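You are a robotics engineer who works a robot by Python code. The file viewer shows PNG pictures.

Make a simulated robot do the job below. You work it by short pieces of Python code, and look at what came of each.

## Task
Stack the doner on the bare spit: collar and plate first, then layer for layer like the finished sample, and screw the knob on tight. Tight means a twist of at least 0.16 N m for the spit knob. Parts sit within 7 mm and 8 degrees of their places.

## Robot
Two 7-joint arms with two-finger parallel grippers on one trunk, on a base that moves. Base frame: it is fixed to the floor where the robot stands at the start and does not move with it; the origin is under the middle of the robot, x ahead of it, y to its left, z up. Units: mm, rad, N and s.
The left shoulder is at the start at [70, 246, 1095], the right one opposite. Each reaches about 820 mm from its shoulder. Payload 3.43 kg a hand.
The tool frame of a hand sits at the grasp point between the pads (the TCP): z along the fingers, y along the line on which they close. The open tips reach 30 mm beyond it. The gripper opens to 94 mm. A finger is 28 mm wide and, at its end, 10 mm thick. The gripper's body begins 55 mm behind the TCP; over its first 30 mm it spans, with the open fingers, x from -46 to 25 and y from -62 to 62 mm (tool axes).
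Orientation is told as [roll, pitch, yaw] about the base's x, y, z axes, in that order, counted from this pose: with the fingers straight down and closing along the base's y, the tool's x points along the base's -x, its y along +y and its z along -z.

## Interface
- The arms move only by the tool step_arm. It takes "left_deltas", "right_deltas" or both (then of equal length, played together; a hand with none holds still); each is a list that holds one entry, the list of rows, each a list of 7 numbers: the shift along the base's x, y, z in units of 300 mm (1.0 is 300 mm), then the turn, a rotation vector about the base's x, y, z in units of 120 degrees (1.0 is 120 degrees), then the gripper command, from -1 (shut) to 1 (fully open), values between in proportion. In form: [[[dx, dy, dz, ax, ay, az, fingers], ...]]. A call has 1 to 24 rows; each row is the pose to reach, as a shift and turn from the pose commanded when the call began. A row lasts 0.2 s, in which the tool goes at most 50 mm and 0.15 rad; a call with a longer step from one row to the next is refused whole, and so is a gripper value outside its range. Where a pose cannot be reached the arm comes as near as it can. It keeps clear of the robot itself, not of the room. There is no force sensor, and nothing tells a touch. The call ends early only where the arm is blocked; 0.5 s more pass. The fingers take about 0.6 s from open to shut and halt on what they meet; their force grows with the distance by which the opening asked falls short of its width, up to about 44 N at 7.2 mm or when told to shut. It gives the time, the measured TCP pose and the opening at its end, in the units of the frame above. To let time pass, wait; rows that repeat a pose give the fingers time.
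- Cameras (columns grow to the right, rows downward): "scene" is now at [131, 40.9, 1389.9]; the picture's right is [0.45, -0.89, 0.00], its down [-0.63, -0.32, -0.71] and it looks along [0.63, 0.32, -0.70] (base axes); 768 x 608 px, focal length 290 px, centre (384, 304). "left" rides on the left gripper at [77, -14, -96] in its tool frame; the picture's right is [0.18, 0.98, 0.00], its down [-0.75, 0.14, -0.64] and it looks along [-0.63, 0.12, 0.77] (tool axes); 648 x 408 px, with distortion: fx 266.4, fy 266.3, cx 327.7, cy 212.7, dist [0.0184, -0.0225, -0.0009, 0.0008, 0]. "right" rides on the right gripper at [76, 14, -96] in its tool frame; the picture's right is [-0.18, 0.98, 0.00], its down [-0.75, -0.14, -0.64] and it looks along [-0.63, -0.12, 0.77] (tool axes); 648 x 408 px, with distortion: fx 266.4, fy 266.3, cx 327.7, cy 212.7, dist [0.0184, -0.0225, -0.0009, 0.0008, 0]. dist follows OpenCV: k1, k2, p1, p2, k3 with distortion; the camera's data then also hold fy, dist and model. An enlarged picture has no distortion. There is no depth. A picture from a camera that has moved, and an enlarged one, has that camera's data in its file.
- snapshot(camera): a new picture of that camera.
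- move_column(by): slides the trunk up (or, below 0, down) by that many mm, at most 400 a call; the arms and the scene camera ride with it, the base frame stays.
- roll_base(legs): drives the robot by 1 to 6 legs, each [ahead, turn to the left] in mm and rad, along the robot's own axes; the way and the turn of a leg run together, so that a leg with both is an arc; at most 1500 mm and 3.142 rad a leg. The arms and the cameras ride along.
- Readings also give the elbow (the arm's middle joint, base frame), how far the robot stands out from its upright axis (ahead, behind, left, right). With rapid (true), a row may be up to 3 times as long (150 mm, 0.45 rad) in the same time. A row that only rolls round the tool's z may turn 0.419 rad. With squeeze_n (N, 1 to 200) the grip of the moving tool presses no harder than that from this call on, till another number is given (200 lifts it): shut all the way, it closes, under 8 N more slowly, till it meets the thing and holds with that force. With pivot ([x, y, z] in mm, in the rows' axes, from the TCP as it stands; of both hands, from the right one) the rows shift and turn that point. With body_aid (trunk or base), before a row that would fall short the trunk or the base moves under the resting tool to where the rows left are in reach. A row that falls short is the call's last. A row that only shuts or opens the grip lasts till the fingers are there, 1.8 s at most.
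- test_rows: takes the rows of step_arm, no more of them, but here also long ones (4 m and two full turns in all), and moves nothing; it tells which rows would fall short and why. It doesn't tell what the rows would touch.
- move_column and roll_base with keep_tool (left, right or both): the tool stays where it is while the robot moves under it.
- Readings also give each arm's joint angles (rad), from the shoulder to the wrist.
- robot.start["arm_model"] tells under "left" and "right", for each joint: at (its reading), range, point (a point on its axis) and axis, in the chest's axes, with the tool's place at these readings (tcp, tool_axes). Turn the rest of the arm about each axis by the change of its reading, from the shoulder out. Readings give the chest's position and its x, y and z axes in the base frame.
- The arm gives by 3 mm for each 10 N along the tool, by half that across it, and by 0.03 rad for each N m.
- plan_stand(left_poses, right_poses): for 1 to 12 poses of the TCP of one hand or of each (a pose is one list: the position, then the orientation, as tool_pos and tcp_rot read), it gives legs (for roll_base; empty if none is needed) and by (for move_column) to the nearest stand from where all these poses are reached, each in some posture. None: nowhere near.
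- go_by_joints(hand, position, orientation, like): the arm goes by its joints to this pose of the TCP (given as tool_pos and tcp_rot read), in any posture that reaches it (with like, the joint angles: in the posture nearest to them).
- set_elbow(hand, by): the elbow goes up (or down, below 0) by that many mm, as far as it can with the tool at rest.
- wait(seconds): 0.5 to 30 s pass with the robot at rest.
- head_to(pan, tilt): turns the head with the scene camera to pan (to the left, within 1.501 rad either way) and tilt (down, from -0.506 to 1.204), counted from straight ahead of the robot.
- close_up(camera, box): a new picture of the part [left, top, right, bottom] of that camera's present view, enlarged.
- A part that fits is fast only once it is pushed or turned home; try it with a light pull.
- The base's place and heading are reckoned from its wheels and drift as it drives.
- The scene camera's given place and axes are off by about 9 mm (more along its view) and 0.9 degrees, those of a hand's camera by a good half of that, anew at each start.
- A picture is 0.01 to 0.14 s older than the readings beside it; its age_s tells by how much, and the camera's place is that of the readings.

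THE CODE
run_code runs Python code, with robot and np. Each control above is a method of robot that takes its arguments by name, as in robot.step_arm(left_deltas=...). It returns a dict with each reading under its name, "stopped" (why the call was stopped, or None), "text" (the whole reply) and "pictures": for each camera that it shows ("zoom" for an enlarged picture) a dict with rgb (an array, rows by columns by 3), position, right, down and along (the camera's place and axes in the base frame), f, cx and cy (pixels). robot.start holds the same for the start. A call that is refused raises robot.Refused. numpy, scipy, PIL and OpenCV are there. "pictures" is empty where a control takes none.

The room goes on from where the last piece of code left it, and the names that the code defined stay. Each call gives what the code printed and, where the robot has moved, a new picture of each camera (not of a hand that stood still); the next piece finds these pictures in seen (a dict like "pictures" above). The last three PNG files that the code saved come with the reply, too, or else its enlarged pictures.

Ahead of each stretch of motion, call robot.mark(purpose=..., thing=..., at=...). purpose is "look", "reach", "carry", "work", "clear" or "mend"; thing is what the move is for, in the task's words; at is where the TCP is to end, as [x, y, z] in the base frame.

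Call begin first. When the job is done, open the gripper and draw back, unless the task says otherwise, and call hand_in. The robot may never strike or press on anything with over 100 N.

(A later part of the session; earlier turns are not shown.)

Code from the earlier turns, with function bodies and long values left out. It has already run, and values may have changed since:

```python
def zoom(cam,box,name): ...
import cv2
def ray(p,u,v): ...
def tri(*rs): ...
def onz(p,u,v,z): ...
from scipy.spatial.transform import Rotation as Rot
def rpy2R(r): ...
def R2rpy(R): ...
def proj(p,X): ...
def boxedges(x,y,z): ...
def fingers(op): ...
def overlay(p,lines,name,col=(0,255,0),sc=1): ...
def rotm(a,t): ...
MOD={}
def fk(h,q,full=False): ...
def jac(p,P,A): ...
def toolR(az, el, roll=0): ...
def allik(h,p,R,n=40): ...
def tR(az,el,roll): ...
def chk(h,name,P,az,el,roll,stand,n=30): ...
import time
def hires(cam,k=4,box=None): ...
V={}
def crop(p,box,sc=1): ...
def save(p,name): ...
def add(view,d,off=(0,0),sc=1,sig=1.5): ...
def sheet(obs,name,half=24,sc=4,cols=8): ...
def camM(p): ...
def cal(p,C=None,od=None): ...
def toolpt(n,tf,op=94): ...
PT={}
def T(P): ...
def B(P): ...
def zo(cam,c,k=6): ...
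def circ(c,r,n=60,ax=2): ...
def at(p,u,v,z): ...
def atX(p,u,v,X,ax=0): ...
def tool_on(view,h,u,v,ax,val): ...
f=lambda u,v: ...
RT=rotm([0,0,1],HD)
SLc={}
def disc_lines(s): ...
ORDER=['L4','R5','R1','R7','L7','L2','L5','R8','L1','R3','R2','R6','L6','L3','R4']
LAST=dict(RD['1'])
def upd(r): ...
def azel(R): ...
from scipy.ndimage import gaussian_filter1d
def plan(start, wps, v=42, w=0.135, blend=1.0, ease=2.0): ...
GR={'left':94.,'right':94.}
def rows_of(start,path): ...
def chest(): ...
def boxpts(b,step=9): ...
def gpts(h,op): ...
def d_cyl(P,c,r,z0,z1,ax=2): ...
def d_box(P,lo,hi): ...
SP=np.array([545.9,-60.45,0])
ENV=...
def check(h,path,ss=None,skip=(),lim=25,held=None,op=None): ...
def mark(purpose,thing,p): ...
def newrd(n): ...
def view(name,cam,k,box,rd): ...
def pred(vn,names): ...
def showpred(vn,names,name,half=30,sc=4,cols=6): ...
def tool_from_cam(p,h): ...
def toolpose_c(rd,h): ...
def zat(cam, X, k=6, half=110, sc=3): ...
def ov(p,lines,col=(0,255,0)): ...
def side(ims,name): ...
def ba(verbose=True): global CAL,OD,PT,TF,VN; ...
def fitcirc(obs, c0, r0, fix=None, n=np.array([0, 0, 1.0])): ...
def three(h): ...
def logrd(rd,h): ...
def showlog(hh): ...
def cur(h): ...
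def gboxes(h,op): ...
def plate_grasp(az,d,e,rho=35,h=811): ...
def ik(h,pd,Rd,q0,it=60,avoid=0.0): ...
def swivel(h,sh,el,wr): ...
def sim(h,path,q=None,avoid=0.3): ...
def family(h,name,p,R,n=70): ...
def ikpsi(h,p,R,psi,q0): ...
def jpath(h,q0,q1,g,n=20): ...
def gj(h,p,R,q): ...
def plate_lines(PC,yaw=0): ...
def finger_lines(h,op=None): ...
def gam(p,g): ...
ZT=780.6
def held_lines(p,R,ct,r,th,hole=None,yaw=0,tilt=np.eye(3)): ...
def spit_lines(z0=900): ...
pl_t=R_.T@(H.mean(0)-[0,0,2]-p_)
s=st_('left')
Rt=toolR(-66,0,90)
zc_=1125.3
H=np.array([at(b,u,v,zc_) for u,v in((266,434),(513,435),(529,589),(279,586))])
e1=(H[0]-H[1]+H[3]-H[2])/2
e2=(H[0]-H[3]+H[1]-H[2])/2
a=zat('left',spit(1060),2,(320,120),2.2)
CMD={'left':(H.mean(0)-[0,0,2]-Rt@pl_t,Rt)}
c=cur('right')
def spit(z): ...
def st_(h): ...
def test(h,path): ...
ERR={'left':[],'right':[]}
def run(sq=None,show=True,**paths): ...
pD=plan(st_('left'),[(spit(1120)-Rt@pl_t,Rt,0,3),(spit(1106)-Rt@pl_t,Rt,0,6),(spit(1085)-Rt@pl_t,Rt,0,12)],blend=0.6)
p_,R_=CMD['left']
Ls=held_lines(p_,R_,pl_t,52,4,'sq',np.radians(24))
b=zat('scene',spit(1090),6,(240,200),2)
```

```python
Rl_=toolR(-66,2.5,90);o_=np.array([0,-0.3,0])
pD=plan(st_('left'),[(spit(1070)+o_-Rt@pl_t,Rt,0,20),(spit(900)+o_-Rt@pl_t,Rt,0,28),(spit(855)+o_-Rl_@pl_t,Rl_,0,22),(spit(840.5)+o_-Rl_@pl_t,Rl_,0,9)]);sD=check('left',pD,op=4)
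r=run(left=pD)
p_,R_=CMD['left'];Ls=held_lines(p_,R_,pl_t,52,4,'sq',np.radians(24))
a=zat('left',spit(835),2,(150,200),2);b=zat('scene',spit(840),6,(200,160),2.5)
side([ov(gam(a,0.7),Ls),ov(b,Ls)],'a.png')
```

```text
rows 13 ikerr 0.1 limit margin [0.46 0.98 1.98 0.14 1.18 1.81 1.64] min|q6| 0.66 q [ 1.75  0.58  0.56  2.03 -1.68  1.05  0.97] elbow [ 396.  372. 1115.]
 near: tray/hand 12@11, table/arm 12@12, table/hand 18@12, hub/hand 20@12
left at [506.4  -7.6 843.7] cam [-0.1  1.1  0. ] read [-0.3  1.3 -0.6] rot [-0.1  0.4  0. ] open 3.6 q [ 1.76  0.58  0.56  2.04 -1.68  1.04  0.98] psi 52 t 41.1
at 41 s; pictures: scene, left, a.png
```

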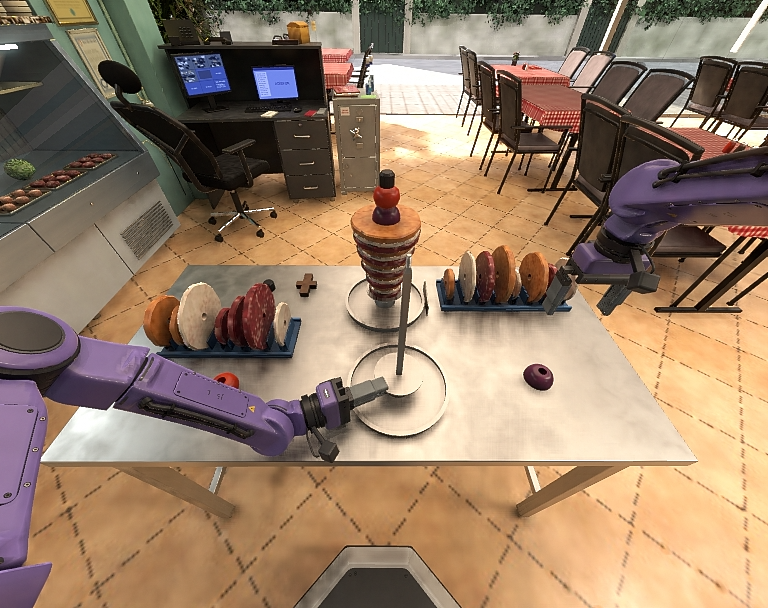

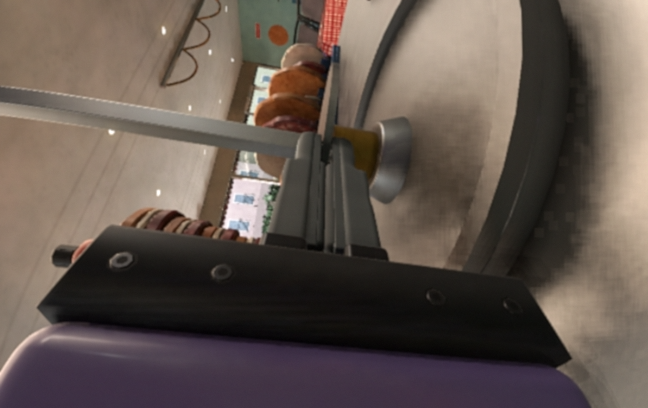

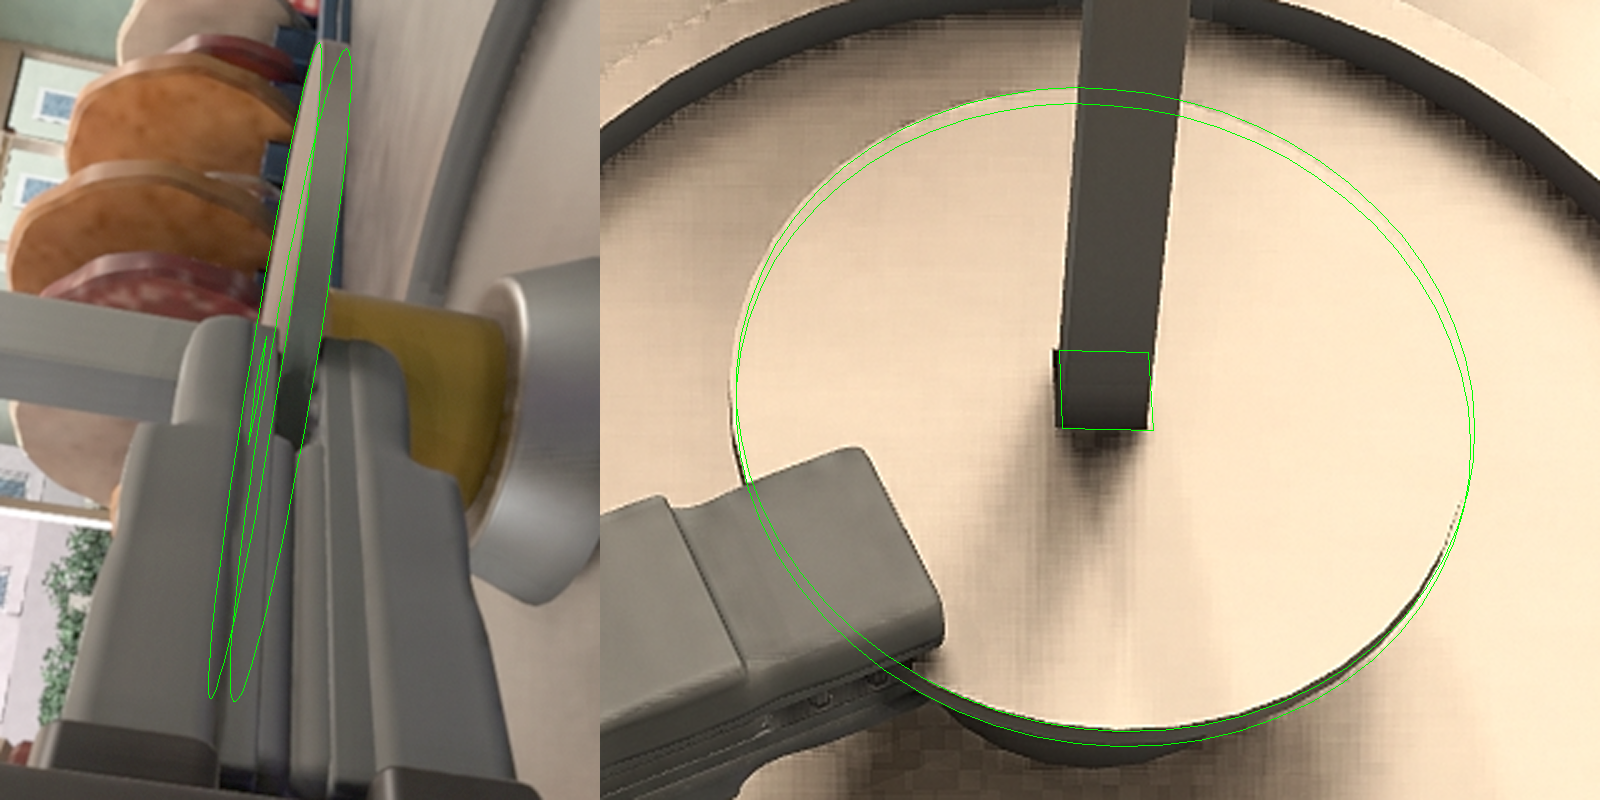

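```python
STACK=[(52,835,839)]
ENV['stack']=lambda P:np.min([d_cyl(P,SP,r_,a_,b_) for r_,a_,b_ in STACK],0)
for k,s in SLc.items():
    s['c'][2]=ZT+7+s['R']
    if k[0]=='R': s['c'][0]=844
HAND={'L':'left','R':'right'};SG={'left':1,'right':-1}
def pick_pose(k,el=32,depth=None):
    s=SLc[k];depth=depth or (20 if s['R']<55 else 24);R=toolR(0,el,0);d=s['R']-depth+29.5
    return s['c']-R[:,2]*d,R,np.array([0,0,d]),depth
def place_R(h,el=0): return toolR(-68*SG[h],el,90*SG[h])
def to_pre(h,k,start,first=[]):
    g,R,ct,dp=pick_pose(k);op=SLc[k]['th']+13;pre=g-R[:,2]*(dp+20)
    return plan(start,first+[(pre-R[:,2]*30+[0,0,25],R,op),(pre,R,op,28)])
def carry(h,k,start,ct,th):
    g,R,_=start;Rp=place_R(h);top=spit(1144+10+th/2)-Rp@ct;sg=SG[h];R_=SLc[k]['R']
    up=g+[-12,0,48];clear=np.array([g[0]-70,g[1],max(g[2]+150,1040)])
    def mid(t): return Rot.from_rotvec(Rot.from_matrix(Rp@R.T).as_rotvec()*t).as_matrix()@R
    return plan(start,[(up,R,0,26),(clear,mid(0.22),0),(top-Rp[:,2]*45+[15,0,16],mid(0.93),0),(top,Rp,0,26)])
s=st_('left');Rp=s[1]
rel=[(s[0],Rp,16)]
pP=to_pre('left','L4',(s[0],Rp,16),[(s[0]-Rp[:,2]*34+[0,0,1],Rp,16,22),(s[0]-Rp[:,2]*70+[10,0,70],toolR(-58,8,75),24)])
ss=check('left',pP);print([round(x['psi']) for x in ss])
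def cyc(h,k,q,zrel):
    g,R,ct,dp=pick_pose(k);S=SLc[k];op=S['th']+13;held=np.vstack([circ([0,y,0],S['R']+2,40,ax=1)+ct for y in(-S['th']/2,S['th']/2)])
    p1=plan((g-R[:,2]*(dp+20),R,op),[(g,R,op,20)]);s1=check(h,p1,sim(h,p1,q),lim=15)
    p2=carry(h,k,(g,R,0),ct,S['th']);s2=check(h,p2,sim(h,p2,s1[-1]['q']),skip=(k,'div'+k,'lrack','rrack'),held=held,op=S['th'],lim=22);print([round(x['psi']) for x in s2])
    Rp=p2[-1][1];p3=plan(p2[-1],[(spit(zrel)-Rp@ct,Rp,0,34)]);s3=check(h,p3,sim(h,p3,s2[-1]['q']),op=S['th'],lim=15);print(round(s3[-1]['psi']))
    return p3[-1],s3[-1]['q']
e_,q_=cyc('left','L4',ss[-1]['q'],863)
g,R,ct,dp=pick_pose('R5')
family('right','R5 pick',g,R,50)
```

```text
rows 23 ikerr 0.1 limit margin [0.05 0.99 2.01 0.06 1.13 1.81 0.82] min|q6| 0.62 q [ 2.67  0.93 -0.15  2.17 -0.32  0.65  2.18] elbow [ 250.  462. 1232.]
 near: stack/hand -0@0, L3/hand 10@21, table/arm 12@0, L5/hand 12@21, tray/hand 14@0, table/hand 18@0, L4/hand 20@22, hub/hand 21@0
[52, 51, 51, 51, 52, 53, 55, 56, 57, 59, 59, 59, 58, 56, 54, 51, 48, 46, 43, 41, 41, 42, 42]
 rows 5 ikerr 0.0 limit margin [0.31 1.32 2.42 0.35 2.55 2.21 0.81] min|q6| 0.63 q [ 2.45  0.92  0.02  2.03 -0.31  0.63  2.19] elbow [ 281.  458. 1210.]
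 near: L4/hand 6@2, L5/hand 7@2, L3/hand 8@4, divL3/hand 13@4
 rows 22 ikerr 50.4 limit margin [0.02 0.02 2.03 0.02 1.29 0.89 0.05] min|q6| 0.56 q [ 2.95 -0.38  0.03  2.17 -1.55  1.84  1.81] elbow [ 224.  120. 1351.]
 near: table/held 8@0, L3/hand 11@0, L5/hand 13@0, spit/hand 15@21, divL3/hand 20@0
[42, 42, 41, 43, 31, 13, 2, -2, -4, -7, -10, -13, -18, -24, -24, -24, -23, -23, -23, -22, -21, -21]
 rows 12 ikerr 35.9 limit margin [0.02 0.02 2.32 0.24 1.23 1.03 1.2 ] min|q6| 1.30 q [ 1.99  0.11  0.24  1.98 -1.63  1.57  1.03] elbow [ 419.  251. 1185.]
 near: stack/hand 0@11, hub/hand 10@11, spit/hand 15@0
19
R5 pick
   psi  -12 [ 2.    0.1  -0.27  1.29  2.52 -0.5   0.89] [ 412. -304. 1187.]
   psi   22 [ 2.02  0.48  0.18  1.29  2.77 -0.27 -0.01] [ 385. -394. 1179.]
   psi   44 [ 1.91  0.71  0.54  1.29 -2.84 -0.24 -1.04] [ 363. -443. 1146.]
   psi   65 [ 1.69  0.88  0.98  1.29 -2.4  -0.35 -1.74] [ 342. -472. 1101.]
   psi   89 [ 1.26  0.95  1.65  1.29 -2.25 -0.53 -2.18] [ 322. -483. 1036.]
   psi  -22 [ 1.97  0.   -0.4   1.29 -0.9   0.58 -2.37] [ 417. -278. 1179.]
   psi    2 [ 2.03  0.25 -0.09  1.29 -0.81  0.4  -2.74] [ 403. -341. 1190.]
   psi   22 [ 2.02  0.48  0.18  1.29 -0.5   0.27  2.98] [ 385. -395. 1179.]
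   psi   46 [1.9  0.73 0.58 1.29 0.24 0.25 1.88] [ 360. -447. 1142.]
   psi   69 [1.62 0.9  1.08 1.29 0.59 0.38 1.11] [ 338. -476. 1090.]
   psi   92 [1.19 0.94 1.75 1.29 0.61 0.56 0.62] [ 319. -482. 1026.]
   psi  124 [0.74 0.75 2.53 1.29 0.44 0.8  0.13] [ 306. -449.  944.]
at 41 s; pictures: none, as the robot has not moved
```

```python
DZ=0
def chest(): return np.array(LAST['chest position'])+[0,0,DZ],np.array(LAST['chest axes']).T
def slerp(R0_,R1_,t): return Rot.from_rotvec(Rot.from_matrix(R1_@R0_.T).as_rotvec()*t).as_matrix()@R0_
def carry(h,k,start,ct,th,Rp=None):
    g,R,_=start;Rp=place_R(h) if Rp is None else Rp;top=spit(1144+10+th/2)-Rp@ct;sg=SG[h];R_=SLc[k]['R']
    nb=max([SLc[j]['c'][2]+SLc[j]['R'] for j in SLc if j in ENV and j!=k and j[0]==k[0]]+[820])
    dz=max(nb+R_+5-SLc[k]['c'][2],70)
    up=g+[-6,0,48];clear=g+[-20 if h=='left' else -75,0,dz if h=='left' else dz-35]
    return plan(start,[(up,R,0,26),(clear,slerp(R,Rp,0.10),0),(top+[30 if h=='left' else 22,42*sg,16],slerp(R,Rp,0.95),0),(top,Rp,0,26)])
def to_pre(h,k,start,first=[],el=None):
    g,R,ct,dp=pick_pose(k,el);op=SLc[k]['th']+13;pre=g-R[:,2]*(dp+18)
    return plan(start,first+[(pre-R[:,2]*22+[0,0,22],R,op),(pre,R,op,28)])
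EL={k:45 for k in SLc};EL.update(L4=32,R5=32,R1=40,L7=40,L2=38,R7=40)
def pick_pose(k,el=None,depth=None):
    s=SLc[k];depth=depth or (20 if s['R']<55 else 24);R=toolR(0,el or EL[k],0);d=s['R']-depth+29.5
    return s['c']-R[:,2]*d,R,np.array([0,0,d]),depth
def brief(tag,ss,h):
    rg=MOD[h]['rg'];qs=np.array([s['q'] for s in ss]);m=np.minimum(qs-rg[:,0],rg[:,1]-qs).min(0)
    return '%s[psi %.0f..%.0f->%.0f lim j%d %.2f q6 %.2f err %.0f]'%(tag,min(s['psi'] for s in ss),max(s['psi'] for s in ss),ss[-1]['psi'],m.argmin()+1,m.min(),qs[:,5].min(),max(s['e']+300*s['er'] for s in ss))
def simall(h,q,ks):
    zs={};z=839
    for k in ORDER: zs[k]=z;z+=SLc[k]['th']
    st0=None
    for k in ks:
        g,R,ct,dp=pick_pose(k);S=SLc[k];op=S['th']+13;out=[k]
        if st0 is not None:
            Rp=st0[1];p0=to_pre(h,k,st0,[(st0[0]-Rp[:,2]*45,Rp,op,22),(st0[0]-Rp[:,2]*70+[15,0,60],slerp(Rp,R,0.15),op)]);s0=sim(h,p0,q);q=s0[-1]['q'];out.append(brief('reach',s0,h))
        p1=plan((g-R[:,2]*(dp+18),R,op),[(g,R,op,20)]);s1=sim(h,p1,q)
        p2=carry(h,k,(g,R,0),ct,S['th']);s2=sim(h,p2,s1[-1]['q']);Rp=p2[-1][1]
        p3=plan(p2[-1],[(spit(zs[k]+16+S['th']/2)-Rp@ct,Rp,0,34)]);s3=sim(h,p3,s2[-1]['q']);q=s3[-1]['q'];st0=p3[-1]
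        print(*out,brief('carry',s2,h),brief('down',s3,h))
for DZ in (100,):
    for h,ks,psi in (('left',['L4','L7','L2','L5','L1','L6','L3'],45),('right',['R5','R1','R7','R8','R3','R2','R6','R4'],55)):
        g,R,ct,dp=pick_pose(ks[0]);q,e=ikpsi(h,g-R[:,2]*(dp+18),R,psi,np.array([2.1,0.8,0.3,1.8,0,0.5,1.9]));print(DZ,h,q,round(e,3))
        simall(h,q,ks)
DZ=0
```

```text
100 left [ 2.14  1.04  0.16  1.99 -0.56  0.79  2.19] 0.0
L4 carry[psi 43..57->47 lim j1 0.15 q6 0.63 err 0] down[psi 47..48->47 lim j4 0.25 q6 0.79 err 0]
L7 reach[psi 44..67->65 lim j4 0.23 q6 1.05 err 0] carry[psi 63..75->73 lim j4 0.11 q6 0.34 err 0] down[psi 67..73->67 lim j4 0.23 q6 0.36 err 0]
L2 reach[psi 65..78->74 lim j4 0.26 q6 0.39 err 0] carry[psi 59..93->59 lim j4 0.17 q6 0.17 err 0] down[psi 56..59->56 lim j4 0.23 q6 0.61 err 0]
L5 reach[psi 54..72->64 lim j4 0.14 q6 0.76 err 0] carry[psi 60..80->75 lim j4 0.10 q6 0.30 err 0] down[psi 69..74->69 lim j4 0.22 q6 0.33 err 0]
L1 reach[psi 67..81->76 lim j4 0.18 q6 0.33 err 0] carry[psi 58..92->58 lim j4 0.17 q6 0.09 err 0] down[psi 56..58->56 lim j4 0.22 q6 0.61 err 0]
L6 reach[psi 55..72->66 lim j4 0.04 q6 0.89 err 0] carry[psi 62..80->79 lim j4 0.05 q6 0.25 err 0] down[psi 76..79->76 lim j4 0.19 q6 0.26 err 0]
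L3 reach[psi 76..86->82 lim j4 0.02 q6 0.39 err 3] carry[psi 80..90->87 lim j4 0.10 q6 0.12 err 0] down[psi 88..89->88 lim j4 0.19 q6 0.12 err 0]
100 right [ 1.62  0.84  0.81  1.31 -0.12  0.36  1.98] 0.0
R5 carry[psi 52..82->79 lim j4 0.24 q6 0.26 err 0] down[psi 69..79->69 lim j4 0.24 q6 0.38 err 0]
R1 reach[psi 65..80->77 lim j5 0.34 q6 0.79 err 0] carry[psi 77..88->84 lim j5 0.04 q6 0.18 err 0] down[psi 77..84->77 lim j5 0.15 q6 0.33 err 0]
R7 reach[psi 35..76->35 lim j5 0.22 q6 -0.06 err 0] carry[psi 23..87->82 lim j5 0.03 q6 -0.20 err 0] down[psi 73..82->73 lim j5 0.17 q6 0.37 err 0]
R8 reach[psi 13..75->13 lim j5 0.26 q6 -0.36 err 0] carry[psi 5..91->73 lim j1 0.02 q6 -0.49 err 5] down[psi 64..73->64 lim j4 0.23 q6 -0.83 err 0]
R3 reach[psi -31..74->-13 lim j2 0.02 q6 -0.89 err 61] carry[psi -26..6->0 lim j5 0.02 q6 -1.77 err 0] down[psi -0..-0->-0 lim j4 0.22 q6 -1.89 err 0]
R2 reach[psi -27..51->-12 lim j2 0.02 q6 -1.96 err 106] carry[psi -27..31->25 lim j2 0.02 q6 -1.30 err 43] down[psi 24..25->24 lim j1 0.21 q6 -1.43 err 0]
R6 reach[psi 22..32->27 lim j5 0.20 q6 -1.48 err 0] carry[psi 30..37->33 lim j1 0.12 q6 -1.16 err 0] down[psi 32..33->32 lim j1 0.20 q6 -1.29 err 0]
R4 reach[psi 2..43->8 lim j5 0.02 q6 -1.34 err 2] carry[psi -2..12->-2 lim j5 0.14 q6 -1.82 err 0] down[psi -2..-2->-2 lim j4 0.21 q6 -1.90 err 0]
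at 41 s; pictures: none, as the robot has not moved
```

```python
AZP={'left':72,'right':80}
def place_R(h,el=0,az=None): return toolR(-(az or AZP[h])*SG[h],el,90*SG[h])
def score(h,k,psi,az,zrel,el=None):
    g,R,ct,dp=pick_pose(k,el);S=SLc[k];op=S['th']+13
    q,e=ikpsi(h,g-R[:,2]*(dp+18),R,psi,np.array([2.0,0.8,0.4,1.6,0,0.5,1.9]))
    if e>1e-3 or q[5]<0: return -1,None
    s1=sim(h,[(g,R,op)],q);p2=carry(h,k,(g,R,0),ct,S['th'],place_R(h,0,az));s2=sim(h,p2,s1[-1]['q']);Rp=p2[-1][1]
    s3=sim(h,plan(p2[-1],[(spit(zrel)-Rp@ct,Rp,0,45)]),s2[-1]['q']);ss=s1+s2+s3
    rg=MOD[h]['rg'];qs=np.array([s['q'] for s in ss]);m=np.minimum(qs-rg[:,0],rg[:,1]-qs).min()
    return min(qs[:,5].min(),3*m)-max(s['e'] for s in ss)/10,brief('',ss,h)
DZ=100;t=time.time()
for k in ('L4','L1','L6','R5','R1','R8'):
    h=HAND[k[0]];res=[]
    for psi in ((25,35,45) if h=='left' else (45,60,75,90)):
        for az in (70,82,94):
            res.append((*score(h,k,psi,az,880),psi,az))
    res.sort(key=lambda x:-x[0]);print(k);[print('   %.2f'%r[0],r[1:]) for r in res[:4]]
DZ=0;print(time.time()-t)
```

```text
L4
   0.76 ('[psi 25..41->38 lim j4 0.25 q6 0.76 err 0]', 25, 82)
   0.75 ('[psi 25..46->40 lim j1 0.25 q6 0.76 err 0]', 25, 94)
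   0.58 ('[psi 34..54->45 lim j1 0.20 q6 0.67 err 0]', 35, 82)
   0.54 ('[psi 25..33->33 lim j4 0.18 q6 0.77 err 0]', 25, 70)
L1
   -1.00 (None, 25, 70)
   -1.00 (None, 25, 82)
   -1.00 (None, 25, 94)
   -1.51 ('[psi 23..43->23 lim j1 0.02 q6 -1.51 err 0]', 35, 82)
L6
   0.14 ('[psi 42..72->59 lim j1 0.05 q6 0.41 err 0]', 45, 70)
   0.12 ('[psi 43..79->61 lim j1 0.04 q6 0.31 err 0]', 45, 82)
   0.11 ('[psi 32..61->51 lim j1 0.04 q6 0.48 err 0]', 35, 70)
   0.11 ('[psi 23..59->48 lim j1 0.04 q6 0.44 err 0]', 25, 82)
R5
   0.26 ('[psi 43..74->54 lim j5 0.09 q6 0.27 err 0]', 45, 82)
   0.26 ('[psi 43..75->59 lim j4 0.27 q6 0.27 err 0]', 45, 70)
   0.23 ('[psi 56..83->71 lim j5 0.08 q6 0.25 err 0]', 60, 70)
   0.10 ('[psi 55..82->55 lim j5 0.04 q6 0.25 err 0]', 60, 82)
R1
   0.48 ('[psi 43..71->52 lim j5 0.17 q6 0.48 err 0]', 45, 82)
   0.48 ('[psi 43..69->55 lim j4 0.27 q6 0.48 err 0]', 45, 70)
   0.31 ('[psi 59..81->66 lim j5 0.23 q6 0.32 err 0]', 60, 70)
   0.11 ('[psi 55..80->55 lim j5 0.04 q6 0.37 err 0]', 60, 82)
R8
   -1.00 (None, 45, 70)
   -1.00 (None, 45, 82)
   -1.00 (None, 45, 94)
   -1.00 (None, 60, 70)
8.133479595184326
at 41 s; pictures: none, as the robot has not moved
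```

```python
s=st_('left');Rp=s[1]
mark("clear","plate",s[0]-Rp[:,2]*45)
r=run(left=[(s[0],Rp,18)]+plan((s[0],Rp,18),[(s[0]-Rp[:,2]*45+[0,0,4],Rp,18,20)],blend=0.7))
z0=robot.snapshot(camera='scene')['pictures']['scene']['position']
mark("reach","smallest red slice",pick_pose('L4')[0])
r=upd(robot.move_column(by=100));z1_=robot.snapshot(camera='scene')['pictures']['scene']['position'];print(z1_-z0,r['stopped'],LAST['chest position'])
for h in CMD:
    CMD[h]=(CMD[h][0]+[0,0,100],CMD[h][1]);print(h,cur(h)[0]-CMD[h][0],T(LAST[h+'_tool_pos'])-CMD[h][0])
b=zat('scene',spit(840),6,(200,160),2.5)
side([ov(b,[circ(spit(838.5),52)]+spit_lines(838.5))],'a.png')
```

```text
left at [488.2  33.5 849.7] cam [0.2 0.7 1.4] read [-0.6  1.7 -0.3] rot [-0.2  0.4 -0.1] open 18.0 q [ 1.84  0.7   0.44  2.13 -1.81  1.06  1.01] psi 49 t 42.7
[  0.2   0.2 100.6] None [71.9, 14.8, 1193.9]
left [-0.18  2.05  1.35] [ 0.98  1.54 -0.87]
right [-0.49 -0.69 -0.34] [ 0.5  -1.17 -1.34]
at 45 s; pictures: scene, right, left, a.png
```

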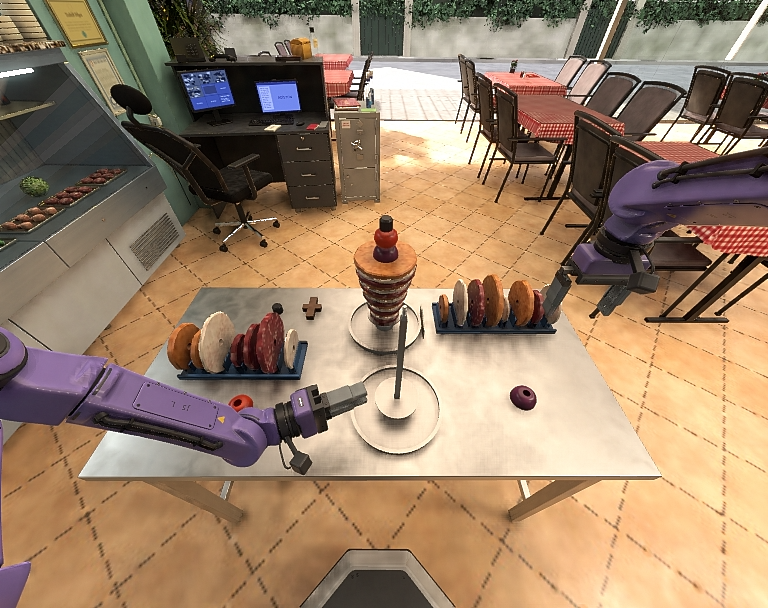

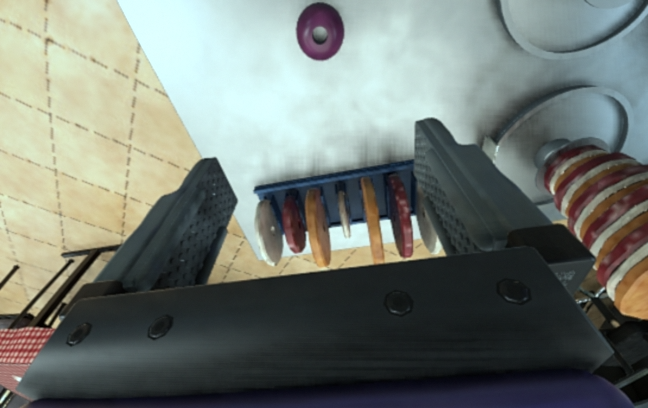

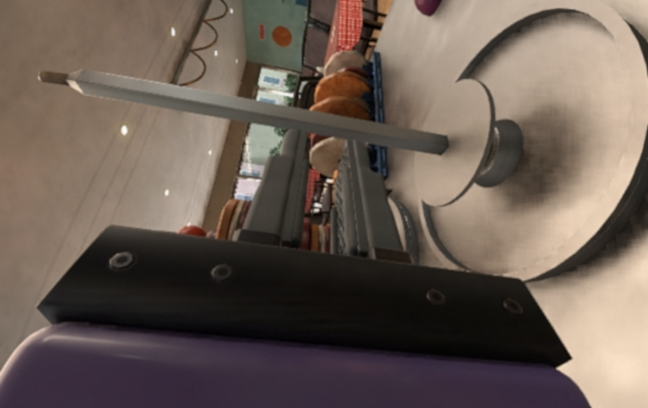

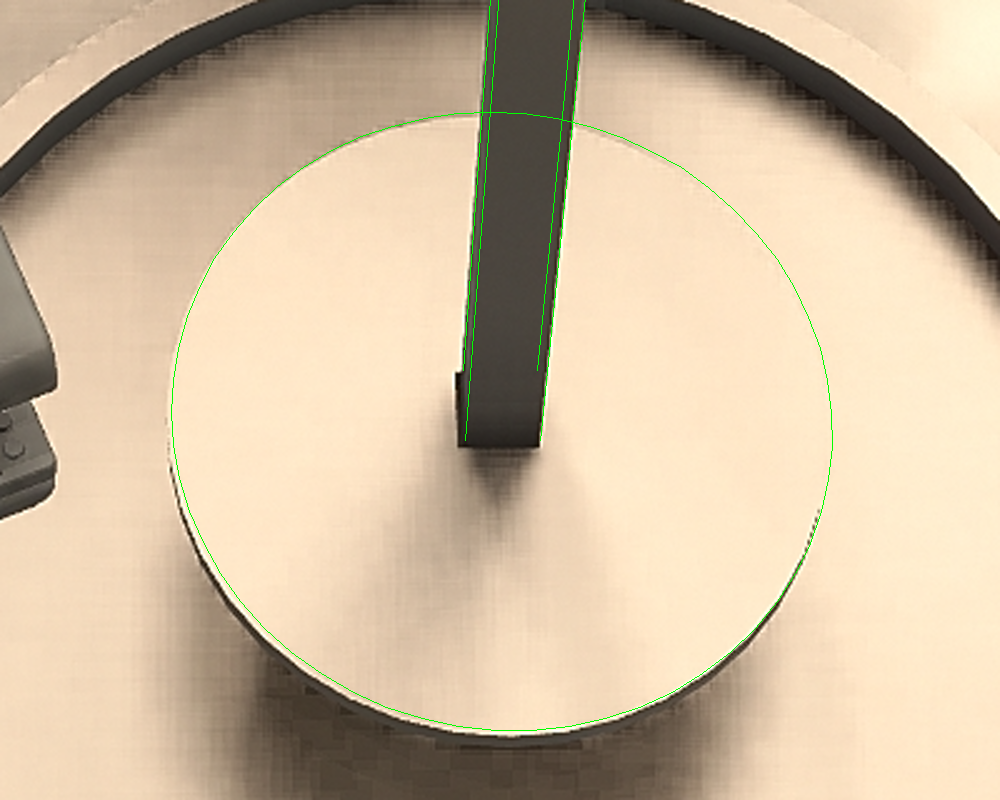

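```python
STACK[0]=(52,833,837)
newrd('8')
view('S8l','scene',6,[160,295,320,396],'8');view('S8r','scene',6,[428,255,572,356],'8');view('S8t','scene',6,[340,200,468,350],'8')
view('R8','right',4,[245,0,445,275],'8');view('L8','left',4,[20,30,182,132],'8')
def dl(ks): return [L@RT for k in ks for L in disc_lines(SLc[k])]
KL=[k for k in SLc if k[0]=='L'];KR=[k for k in SLc if k[0]=='R']
side([ov(crop(V['S8l'],[0,40,960,540],1),dl(KL)),ov(crop(V['S8r'],[0,80,864,520],1),dl(KR))],'a.png')
side([ov(crop(V['R8'],[0,600,800,1100],1.6),dl(KR)),ov(crop(V['R8'],[180,0,420,280],1.6),[circ(T(PT['onion']),9.3)])],'b.png')
side([ov(crop(V['S8t'],[180,60,480,780],1.2),spit_lines()),ov(crop(V['L8'],[40,100,400,300],2.5),spit_lines())],'c.png')
```

```text
at 45 s; pictures: a.png, b.png, c.png
```

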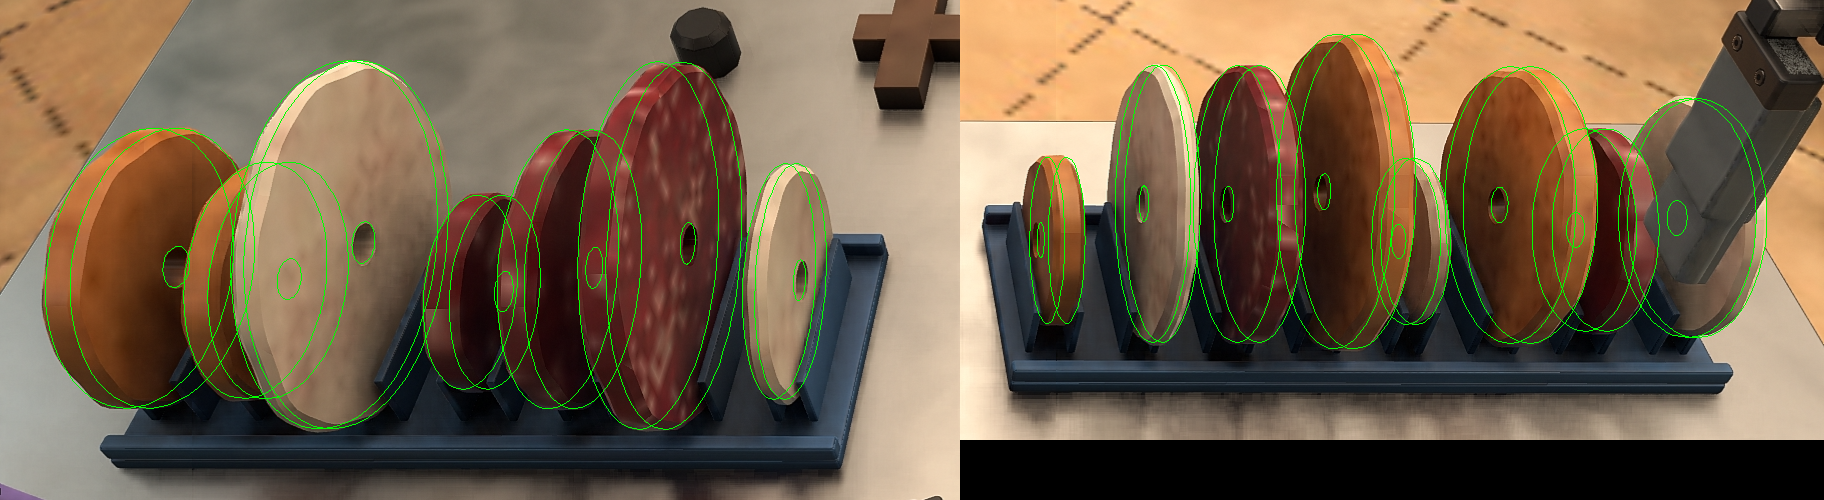

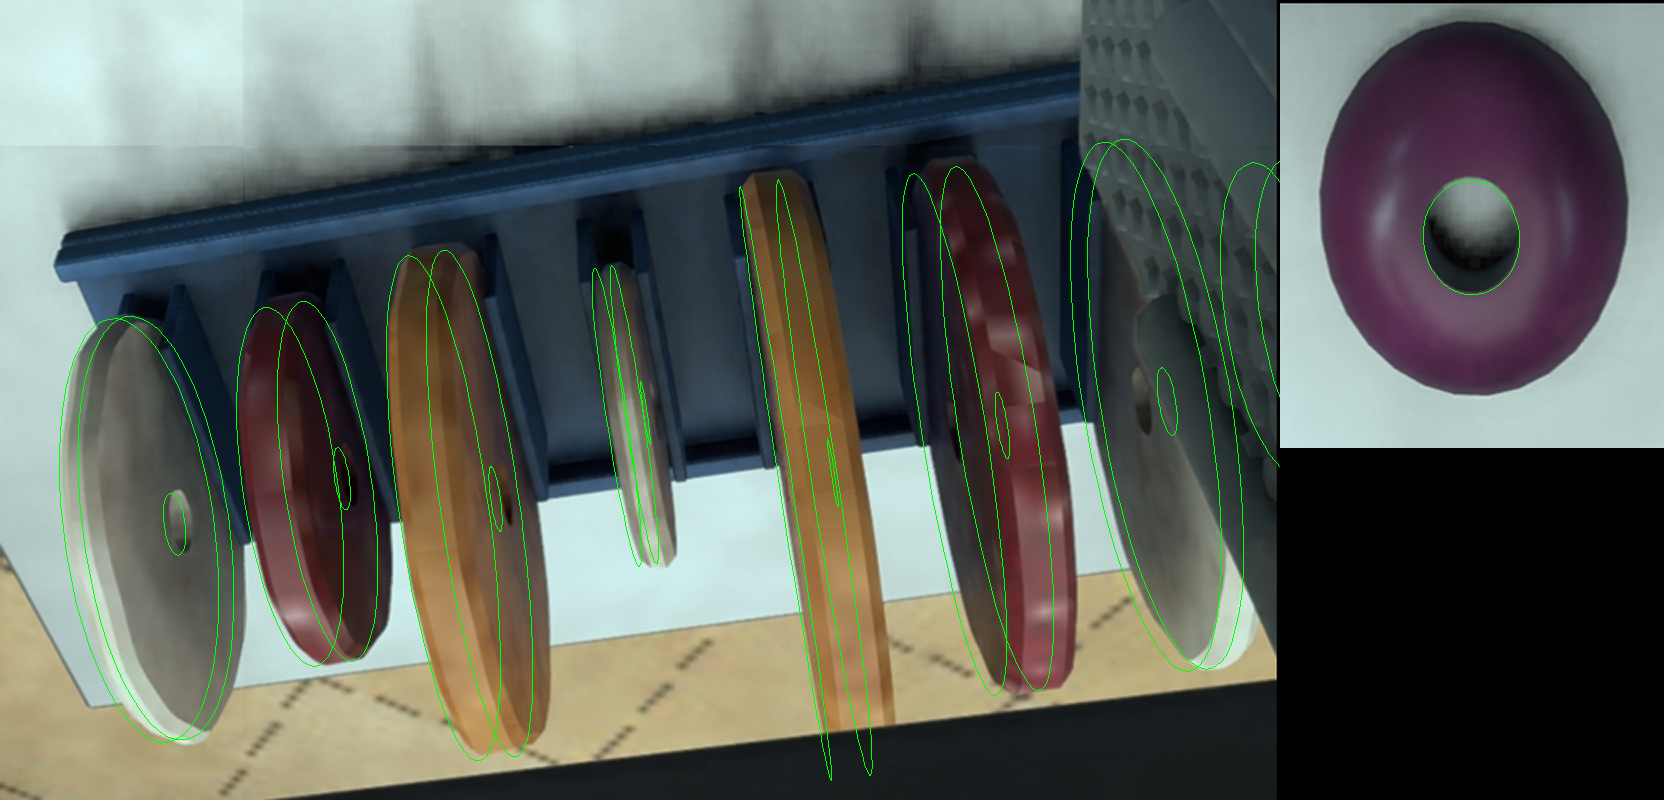

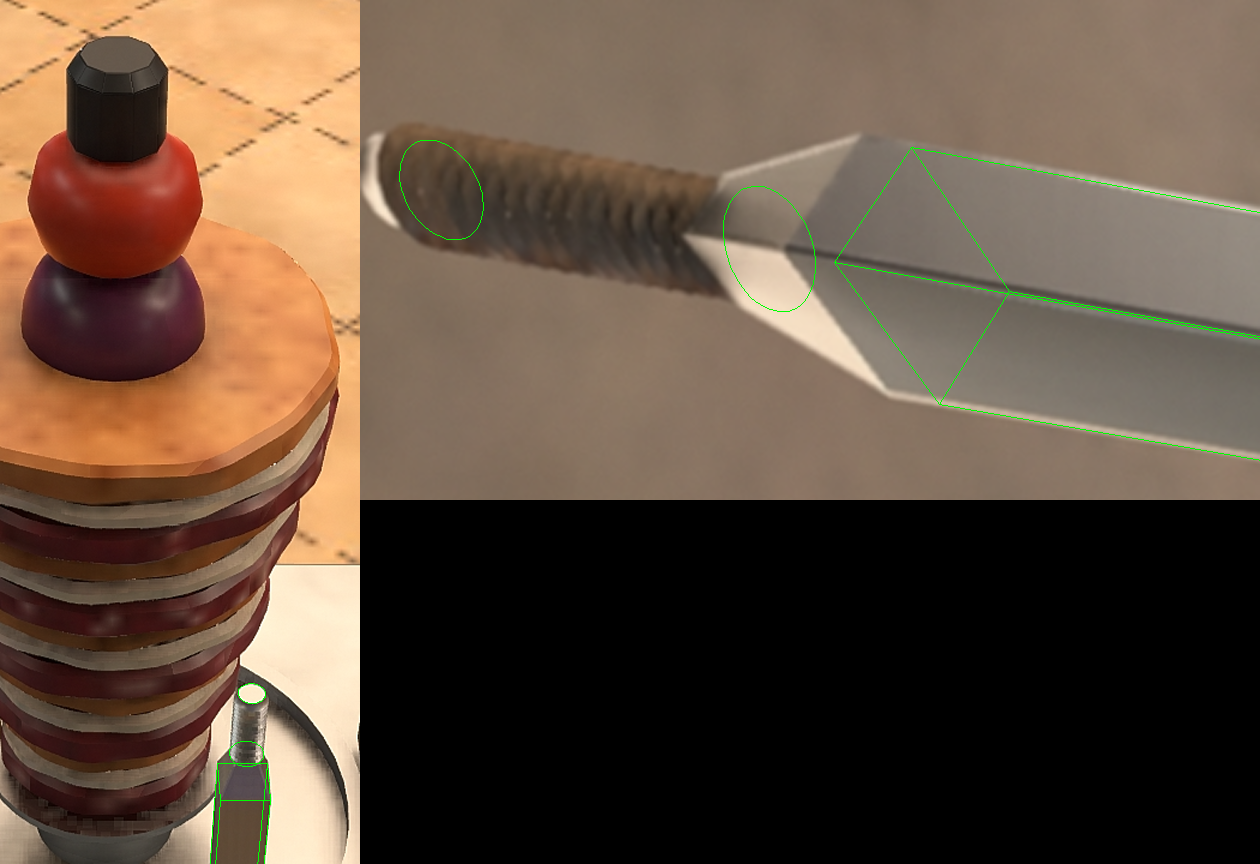

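```python
for k in KR: SLc[k]['c'][1]+=2.3
CMD['left']=(CMD['left'][0]+[0,0.8,0],CMD['left'][1])
k='L4';h='left'
pP=to_pre(h,k,st_(h));ss=check(h,pP);print(brief('reach',ss,h))
e_,q_=cyc(h,k,ss[-1]['q'],862)
```

```text
rows 21 ikerr 0.1 limit margin [0.63 1.12 2.11 0.31 1.05 1.58 0.96] min|q6| 0.74 q [ 2.08  1.15  0.27  1.99 -0.51  0.75  2.05] elbow [ 269.  490. 1230.]
 near: L3/hand 10@19, L5/hand 12@19, L6/hand 18@15, L4/hand 18@20
reach[psi 50..58->52 lim j4 0.31 q6 0.74 err 0]
 rows 5 ikerr 0.0 limit margin [0.88 1.41 2.17 0.53 2.34 2.11 0.84] min|q6| 0.73 q [ 1.91  1.04  0.39  1.83 -0.52  0.73  2.16] elbow [ 303.  471. 1221.]
 near: L4/hand 6@2, L5/hand 7@2, L3/hand 8@4, divL3/hand 13@4
 rows 24 ikerr 0.1 limit margin [0.07 1.19 1.89 0.2  1.05 2.14 0.85] min|q6| 0.58 q [ 2.32  0.79  0.67  2.21 -1.73  0.63  1.63] elbow [ 320.  420. 1325.]
 near: table/held 8@0, L3/hand 11@0, L5/hand 13@1, spit/hand 15@23, divL3/hand 21@0
[49, 50, 52, 55, 58, 59, 61, 64, 66, 69, 71, 73, 73, 71, 69, 67, 66, 64, 61, 59, 57, 57, 57, 57]
 rows 12 ikerr 0.0 limit margin [0.66 0.9  1.89 0.31 0.82 1.76 1.38] min|q6| 0.64 q [ 1.44  0.5   0.67  1.63 -2.04  1.1   1.2 ] elbow [ 403.  349. 1136.]
 near: stack/hand 1@11, hub/hand 10@11, tray/hand 14@11, spit/hand 15@0
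53
at 45 s; pictures: none, as the robot has not moved
```

```python
def slice_lines(k):
    s=SLc[k];return [circ(s['c']+[0,j*s['th']/2,0],s['R']-2.5,ax=1) for j in(-1,1)]
def look_pick(h,k,name='a.png'):
    s=SLc[k];g,R,ct,dp=pick_pose(k)
    a=zat(h,s['c']-R[:,2]*s['R']*0.55+R[:,0]*s['R']*0.2,2,(200,200),2)
    side([ov(gam(a,0.75),slice_lines(k)+finger_lines(h))],name);return a
r=run(left=pP)
a=look_pick(h,k)
```

```text
left at [607.8 355.5 878.6] cam [-0.   1.7  0.4] read [-1.   1.7 -0.3] rot [-0.1 -0.3  0.6] open 29.7 q [ 2.08  1.15  0.27  1.98 -0.52  0.76  2.06] psi 52 t 49.1
at 49 s; pictures: scene, left, a.png
```

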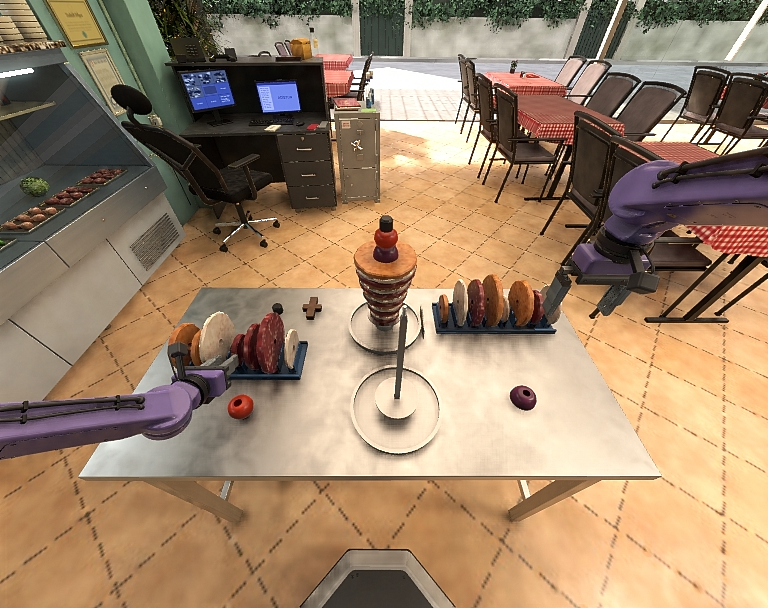

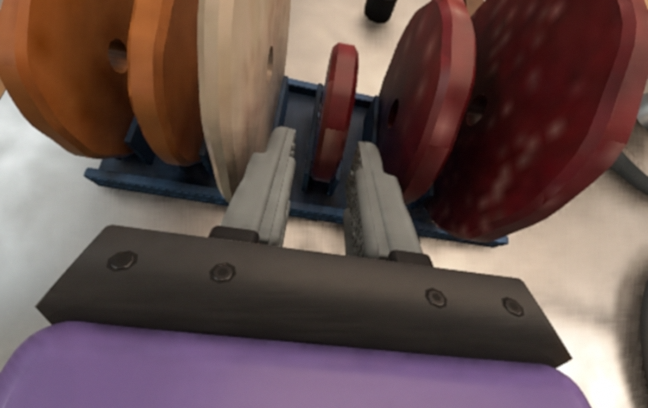

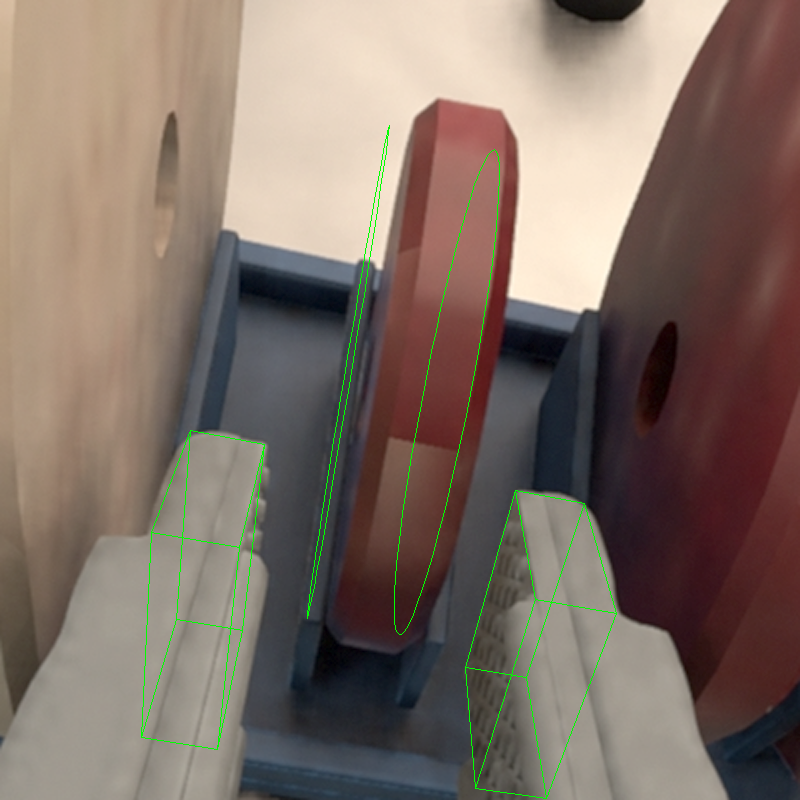

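```python
from scipy.ndimage import map_coordinates
def find_slice(h,k,a,angs=None):
    s=SLc[k];q=cal(a);im=a['rgb'].astype(float);w=(im[...,0]-im[...,2])/(im[...,0]+im[...,2]+10)
    ys=np.arange(-22,22.01,0.25);res=[];pts=[]
    for th in np.radians(angs if angs is not None else np.arange(EL[k]-12,EL[k]+25,4)):
        P=s['c']+np.array([-np.cos(th),0,np.sin(th)])*(s['R']-3)+np.outer(ys,[0,1,0]);uv=proj(q,B(P))
        m=map_coordinates(w,[uv[:,1]-.5,uv[:,0]-.5],order=1,mode='nearest')
        mid=np.median(m[np.abs(ys)<3]);on=m>min(mid*0.35,0.06)
        i=j=int(np.argmax(gaussian_filter1d(on*1.,16)-np.abs(ys)/60))
        while i>0 and on[i-1]: i-=1
        while j<len(ys)-1 and on[j+1]: j+=1
        if abs(ys[j]-ys[i]-s['th'])<3.5: res.append((ys[i],ys[j]));pts.append(np.array([P[i],P[j]]))
    res=np.array(res)
    if not len(res): print('slice not found');return None,[]
    yc=s['c'][1]+np.median(res.mean(1));p,R=tool_from_cam(a,h);p=T(p)
    print(k,'n',len(res),'width %.1f'%np.median(res[:,1]-res[:,0]),'centres',res.mean(1),'Y %.1f'%yc,'off tool %.1f'%(yc-p[1]))
    return yc-p[1],pts
off,pts=find_slice(h,k,a)
side([ov(gam(a,0.75),pts).resize((500,500))],'a.png')
```

```text
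L4 n 10 width 16.5 centres [-3.38 -3.5  -3.38 -3.38 -3.5  -3.38 -3.25 -3.25 -3.25 -3.12] Y 352.1 off tool -5.0
at 49 s; pictures: a.png
```

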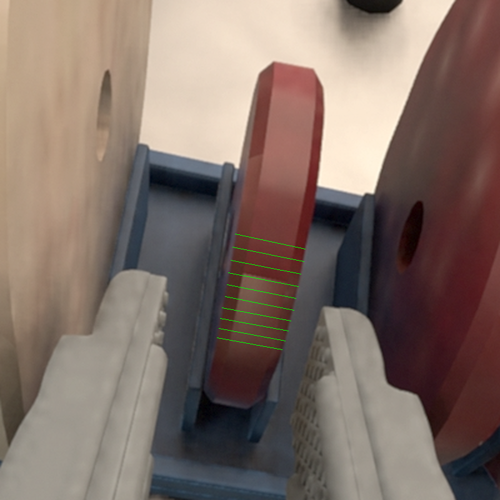

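```python
CMD['left']=(CMD['left'][0]+[0,1.2,0],CMD['left'][1])
for j in KL: SLc[j]['c'][1]-=2.5
for j in SLc:
    if SLc[j]['col']=='r': SLc[j]['th']=16
def grasp(h,k,off,sq=25,depth=None):
    S=SLc[k];s=st_(h);S['c'][1]=s[0][1]+off
    g,R,ct,dp=pick_pose(k,depth=depth);op=S['th']+11
    p1=plan(s,[(g-R[:,2]*(dp+7),R,op,12),(g,R,op,16)],blend=0.6);check(h,p1,lim=8)
    run(sq=sq,**{h:p1+[(g,R,0)]});return ct
ct=grasp(h,k,off,depth=19)
```

```text
rows 5 ikerr 0.1 limit margin [0.9  1.42 2.18 0.54 2.34 2.1  0.84] min|q6| 0.74 q [ 1.91  1.02  0.39  1.84 -0.52  0.74  2.16] elbow [ 305.  470. 1222.]
 near: L4/hand 6@2, L3/hand 7@0, L5/hand 8@2
left at [639.1 351.7 859. ] cam [-0.1  0.5  1.3] read [0.9 1.2 0.9] rot [-0.  -0.2  0.5] open 15.5 q [ 1.91  1.02  0.39  1.84 -0.52  0.75  2.16] psi 48 t 51.4
at 51 s; pictures: scene, left
```

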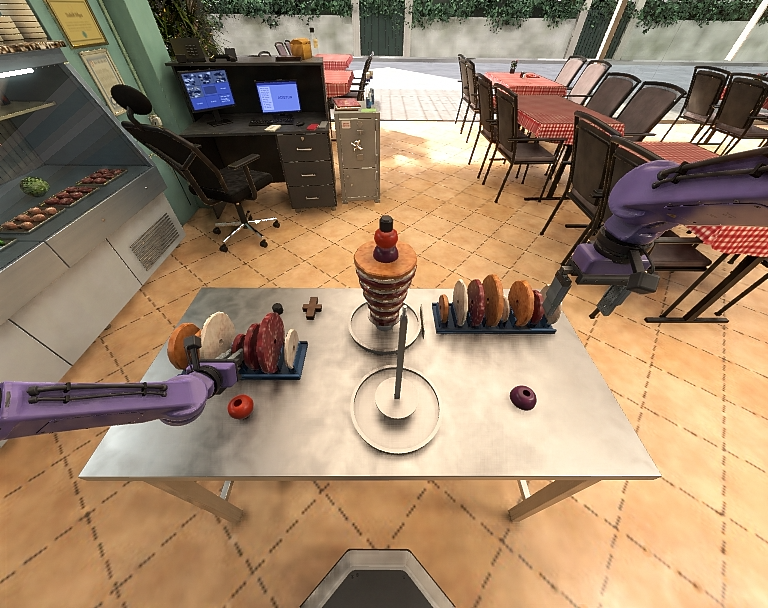

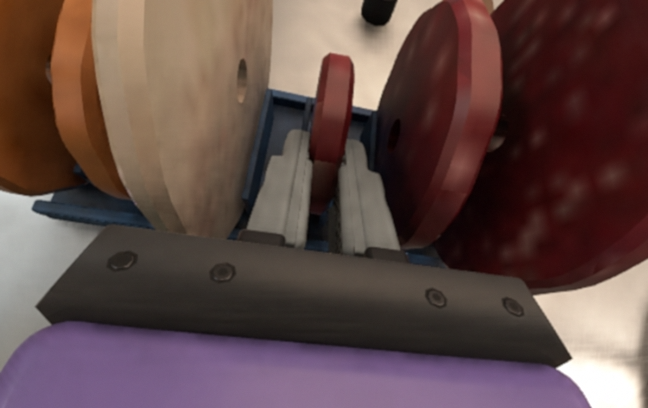

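```python
def held_pts(k,ct):
    S=SLc[k];return np.vstack([circ([0,y,0],S['R']+2,40,ax=1)+ct for y in(-S['th']/2,S['th']/2)])
def plan_carry(h,k,ct,az=None):
    S=SLc[k];p2=carry(h,k,st_(h),ct,S['th'],place_R(h,0,az))
    ss=check(h,p2,skip=(k,'div'+k,'lrack','rrack','table'),held=held_pts(k,ct),op=S['th'],lim=22);print(brief('carry',ss,h))
    Rp=p2[-1][1];s3=sim(h,plan(p2[-1],[(spit(STACK[-1][2]+25)-Rp@ct,Rp,0,40)]),ss[-1]['q']);print(brief('down',s3,h))
    return p2
def find_hole(h,k,ct,name='a.png',r0=9.3):
    S=SLc[k];p,R=CMD[h];n=R[:,1]*np.sign(R[2,1]);c=p+R@ct+n*S['th']/2
    b=zat('scene',c,6,(int(S['R']*4.2),int(S['R']*3.4)),1);q=cal(b);im=cv2.GaussianBlur(b['rgb'].astype(np.float32),(0,0),0.8)
    ang=np.linspace(0,2*np.pi,72,endpoint=False);U=np.outer(np.cos(ang),R[:,0])+np.outer(np.sin(ang),R[:,2])
    def samp(P):
        uv=proj(q,B(P.reshape(-1,3)));return np.stack([map_coordinates(im[...,i],[uv[:,1]-.5,uv[:,0]-.5],order=1,mode='nearest') for i in range(3)],-1).reshape(*P.shape[:-1],3)
    best=None
    for step,span in((0.75,9),(0.15,0.9)):
        g=np.arange(-span,span+1e-6,step);D=np.array([[i,j] for i in g for j in g]);C=c+np.outer(D[:,0],R[:,0])+np.outer(D[:,1],R[:,2]);sc=[]
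        for rr in((r0,) if step>.5 else np.arange(r0-.6,r0+.7,.2)):
            d=0.7 if step>.5 else 0.35
            e=np.linalg.norm(samp(C[:,None]+U*(rr+d))-samp(C[:,None]+U*(rr-d)),axis=-1);v=np.sqrt(e).mean(1);sc.append((v.max(),v.argmax(),rr))
        v,i,rr=max(sc);c=C[i]
    ctn=R.T@(c-n*S['th']/2-p);print(k,'hole r %.1f score %.1f'%(rr,v),'in hand',ctn,'off spit',(c-spit(0))[:2])
    b2=crop(b,[0,0,b['rgb'].shape[1],b['rgb'].shape[0]],620/b['rgb'].shape[0])
    a=zat(h,p+R@ct,1.5,(70,200),1.55)
    Ls=held_lines(p,R,ctn,S['R']-2.5,S['th'])
    pc,Rc_=tool_from_cam(a,h)
    side([ov(b2,[c+np.r_[U,U[:1]]*rr]+spit_lines(1000)[2:]),ov(gam(a,0.7),held_lines(T(pc),RT.T@Rc_,ctn,S['R']-2.5,S['th']))],name)
    return ctn
p2=plan_carry(h,k,ct)
mark("carry","smallest red slice",spit(863)-p2[-1][1]@ct)
r=run(**{h:p2});ENV.pop(k)
ctn=find_hole(h,k,ct)
```

```text
rows 24 ikerr 0.1 limit margin [0.09 1.19 1.9  0.2  1.05 2.12 0.85] min|q6| 0.60 q [ 2.32  0.79  0.67  2.21 -1.73  0.64  1.63] elbow [ 320.  421. 1325.]
 near: L3/hand 12@0, L5/hand 13@1, spit/hand 16@23, divL5/hand 21@0, divL5/held 22@1
carry[psi 49..73->57 lim j1 0.09 q6 0.60 err 0]
down[psi 53..57->53 lim j4 0.31 q6 0.64 err 0]
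left at [ 530.9  -11.  1162. ] cam [-1.4 -0.3  1.4] read [-0.1 -0.1  0.1] rot [-0.4  0.4 -0.1] open 15.4 q [ 2.36  0.76  0.63  2.21 -1.72  0.68  1.63] psi 54 t 56.6
L4 hole r 9.1 score 11.3 in hand [-1.35 -0.   53.65] off spit [1.33 0.27]
at 57 s; pictures: scene, left, a.png
```

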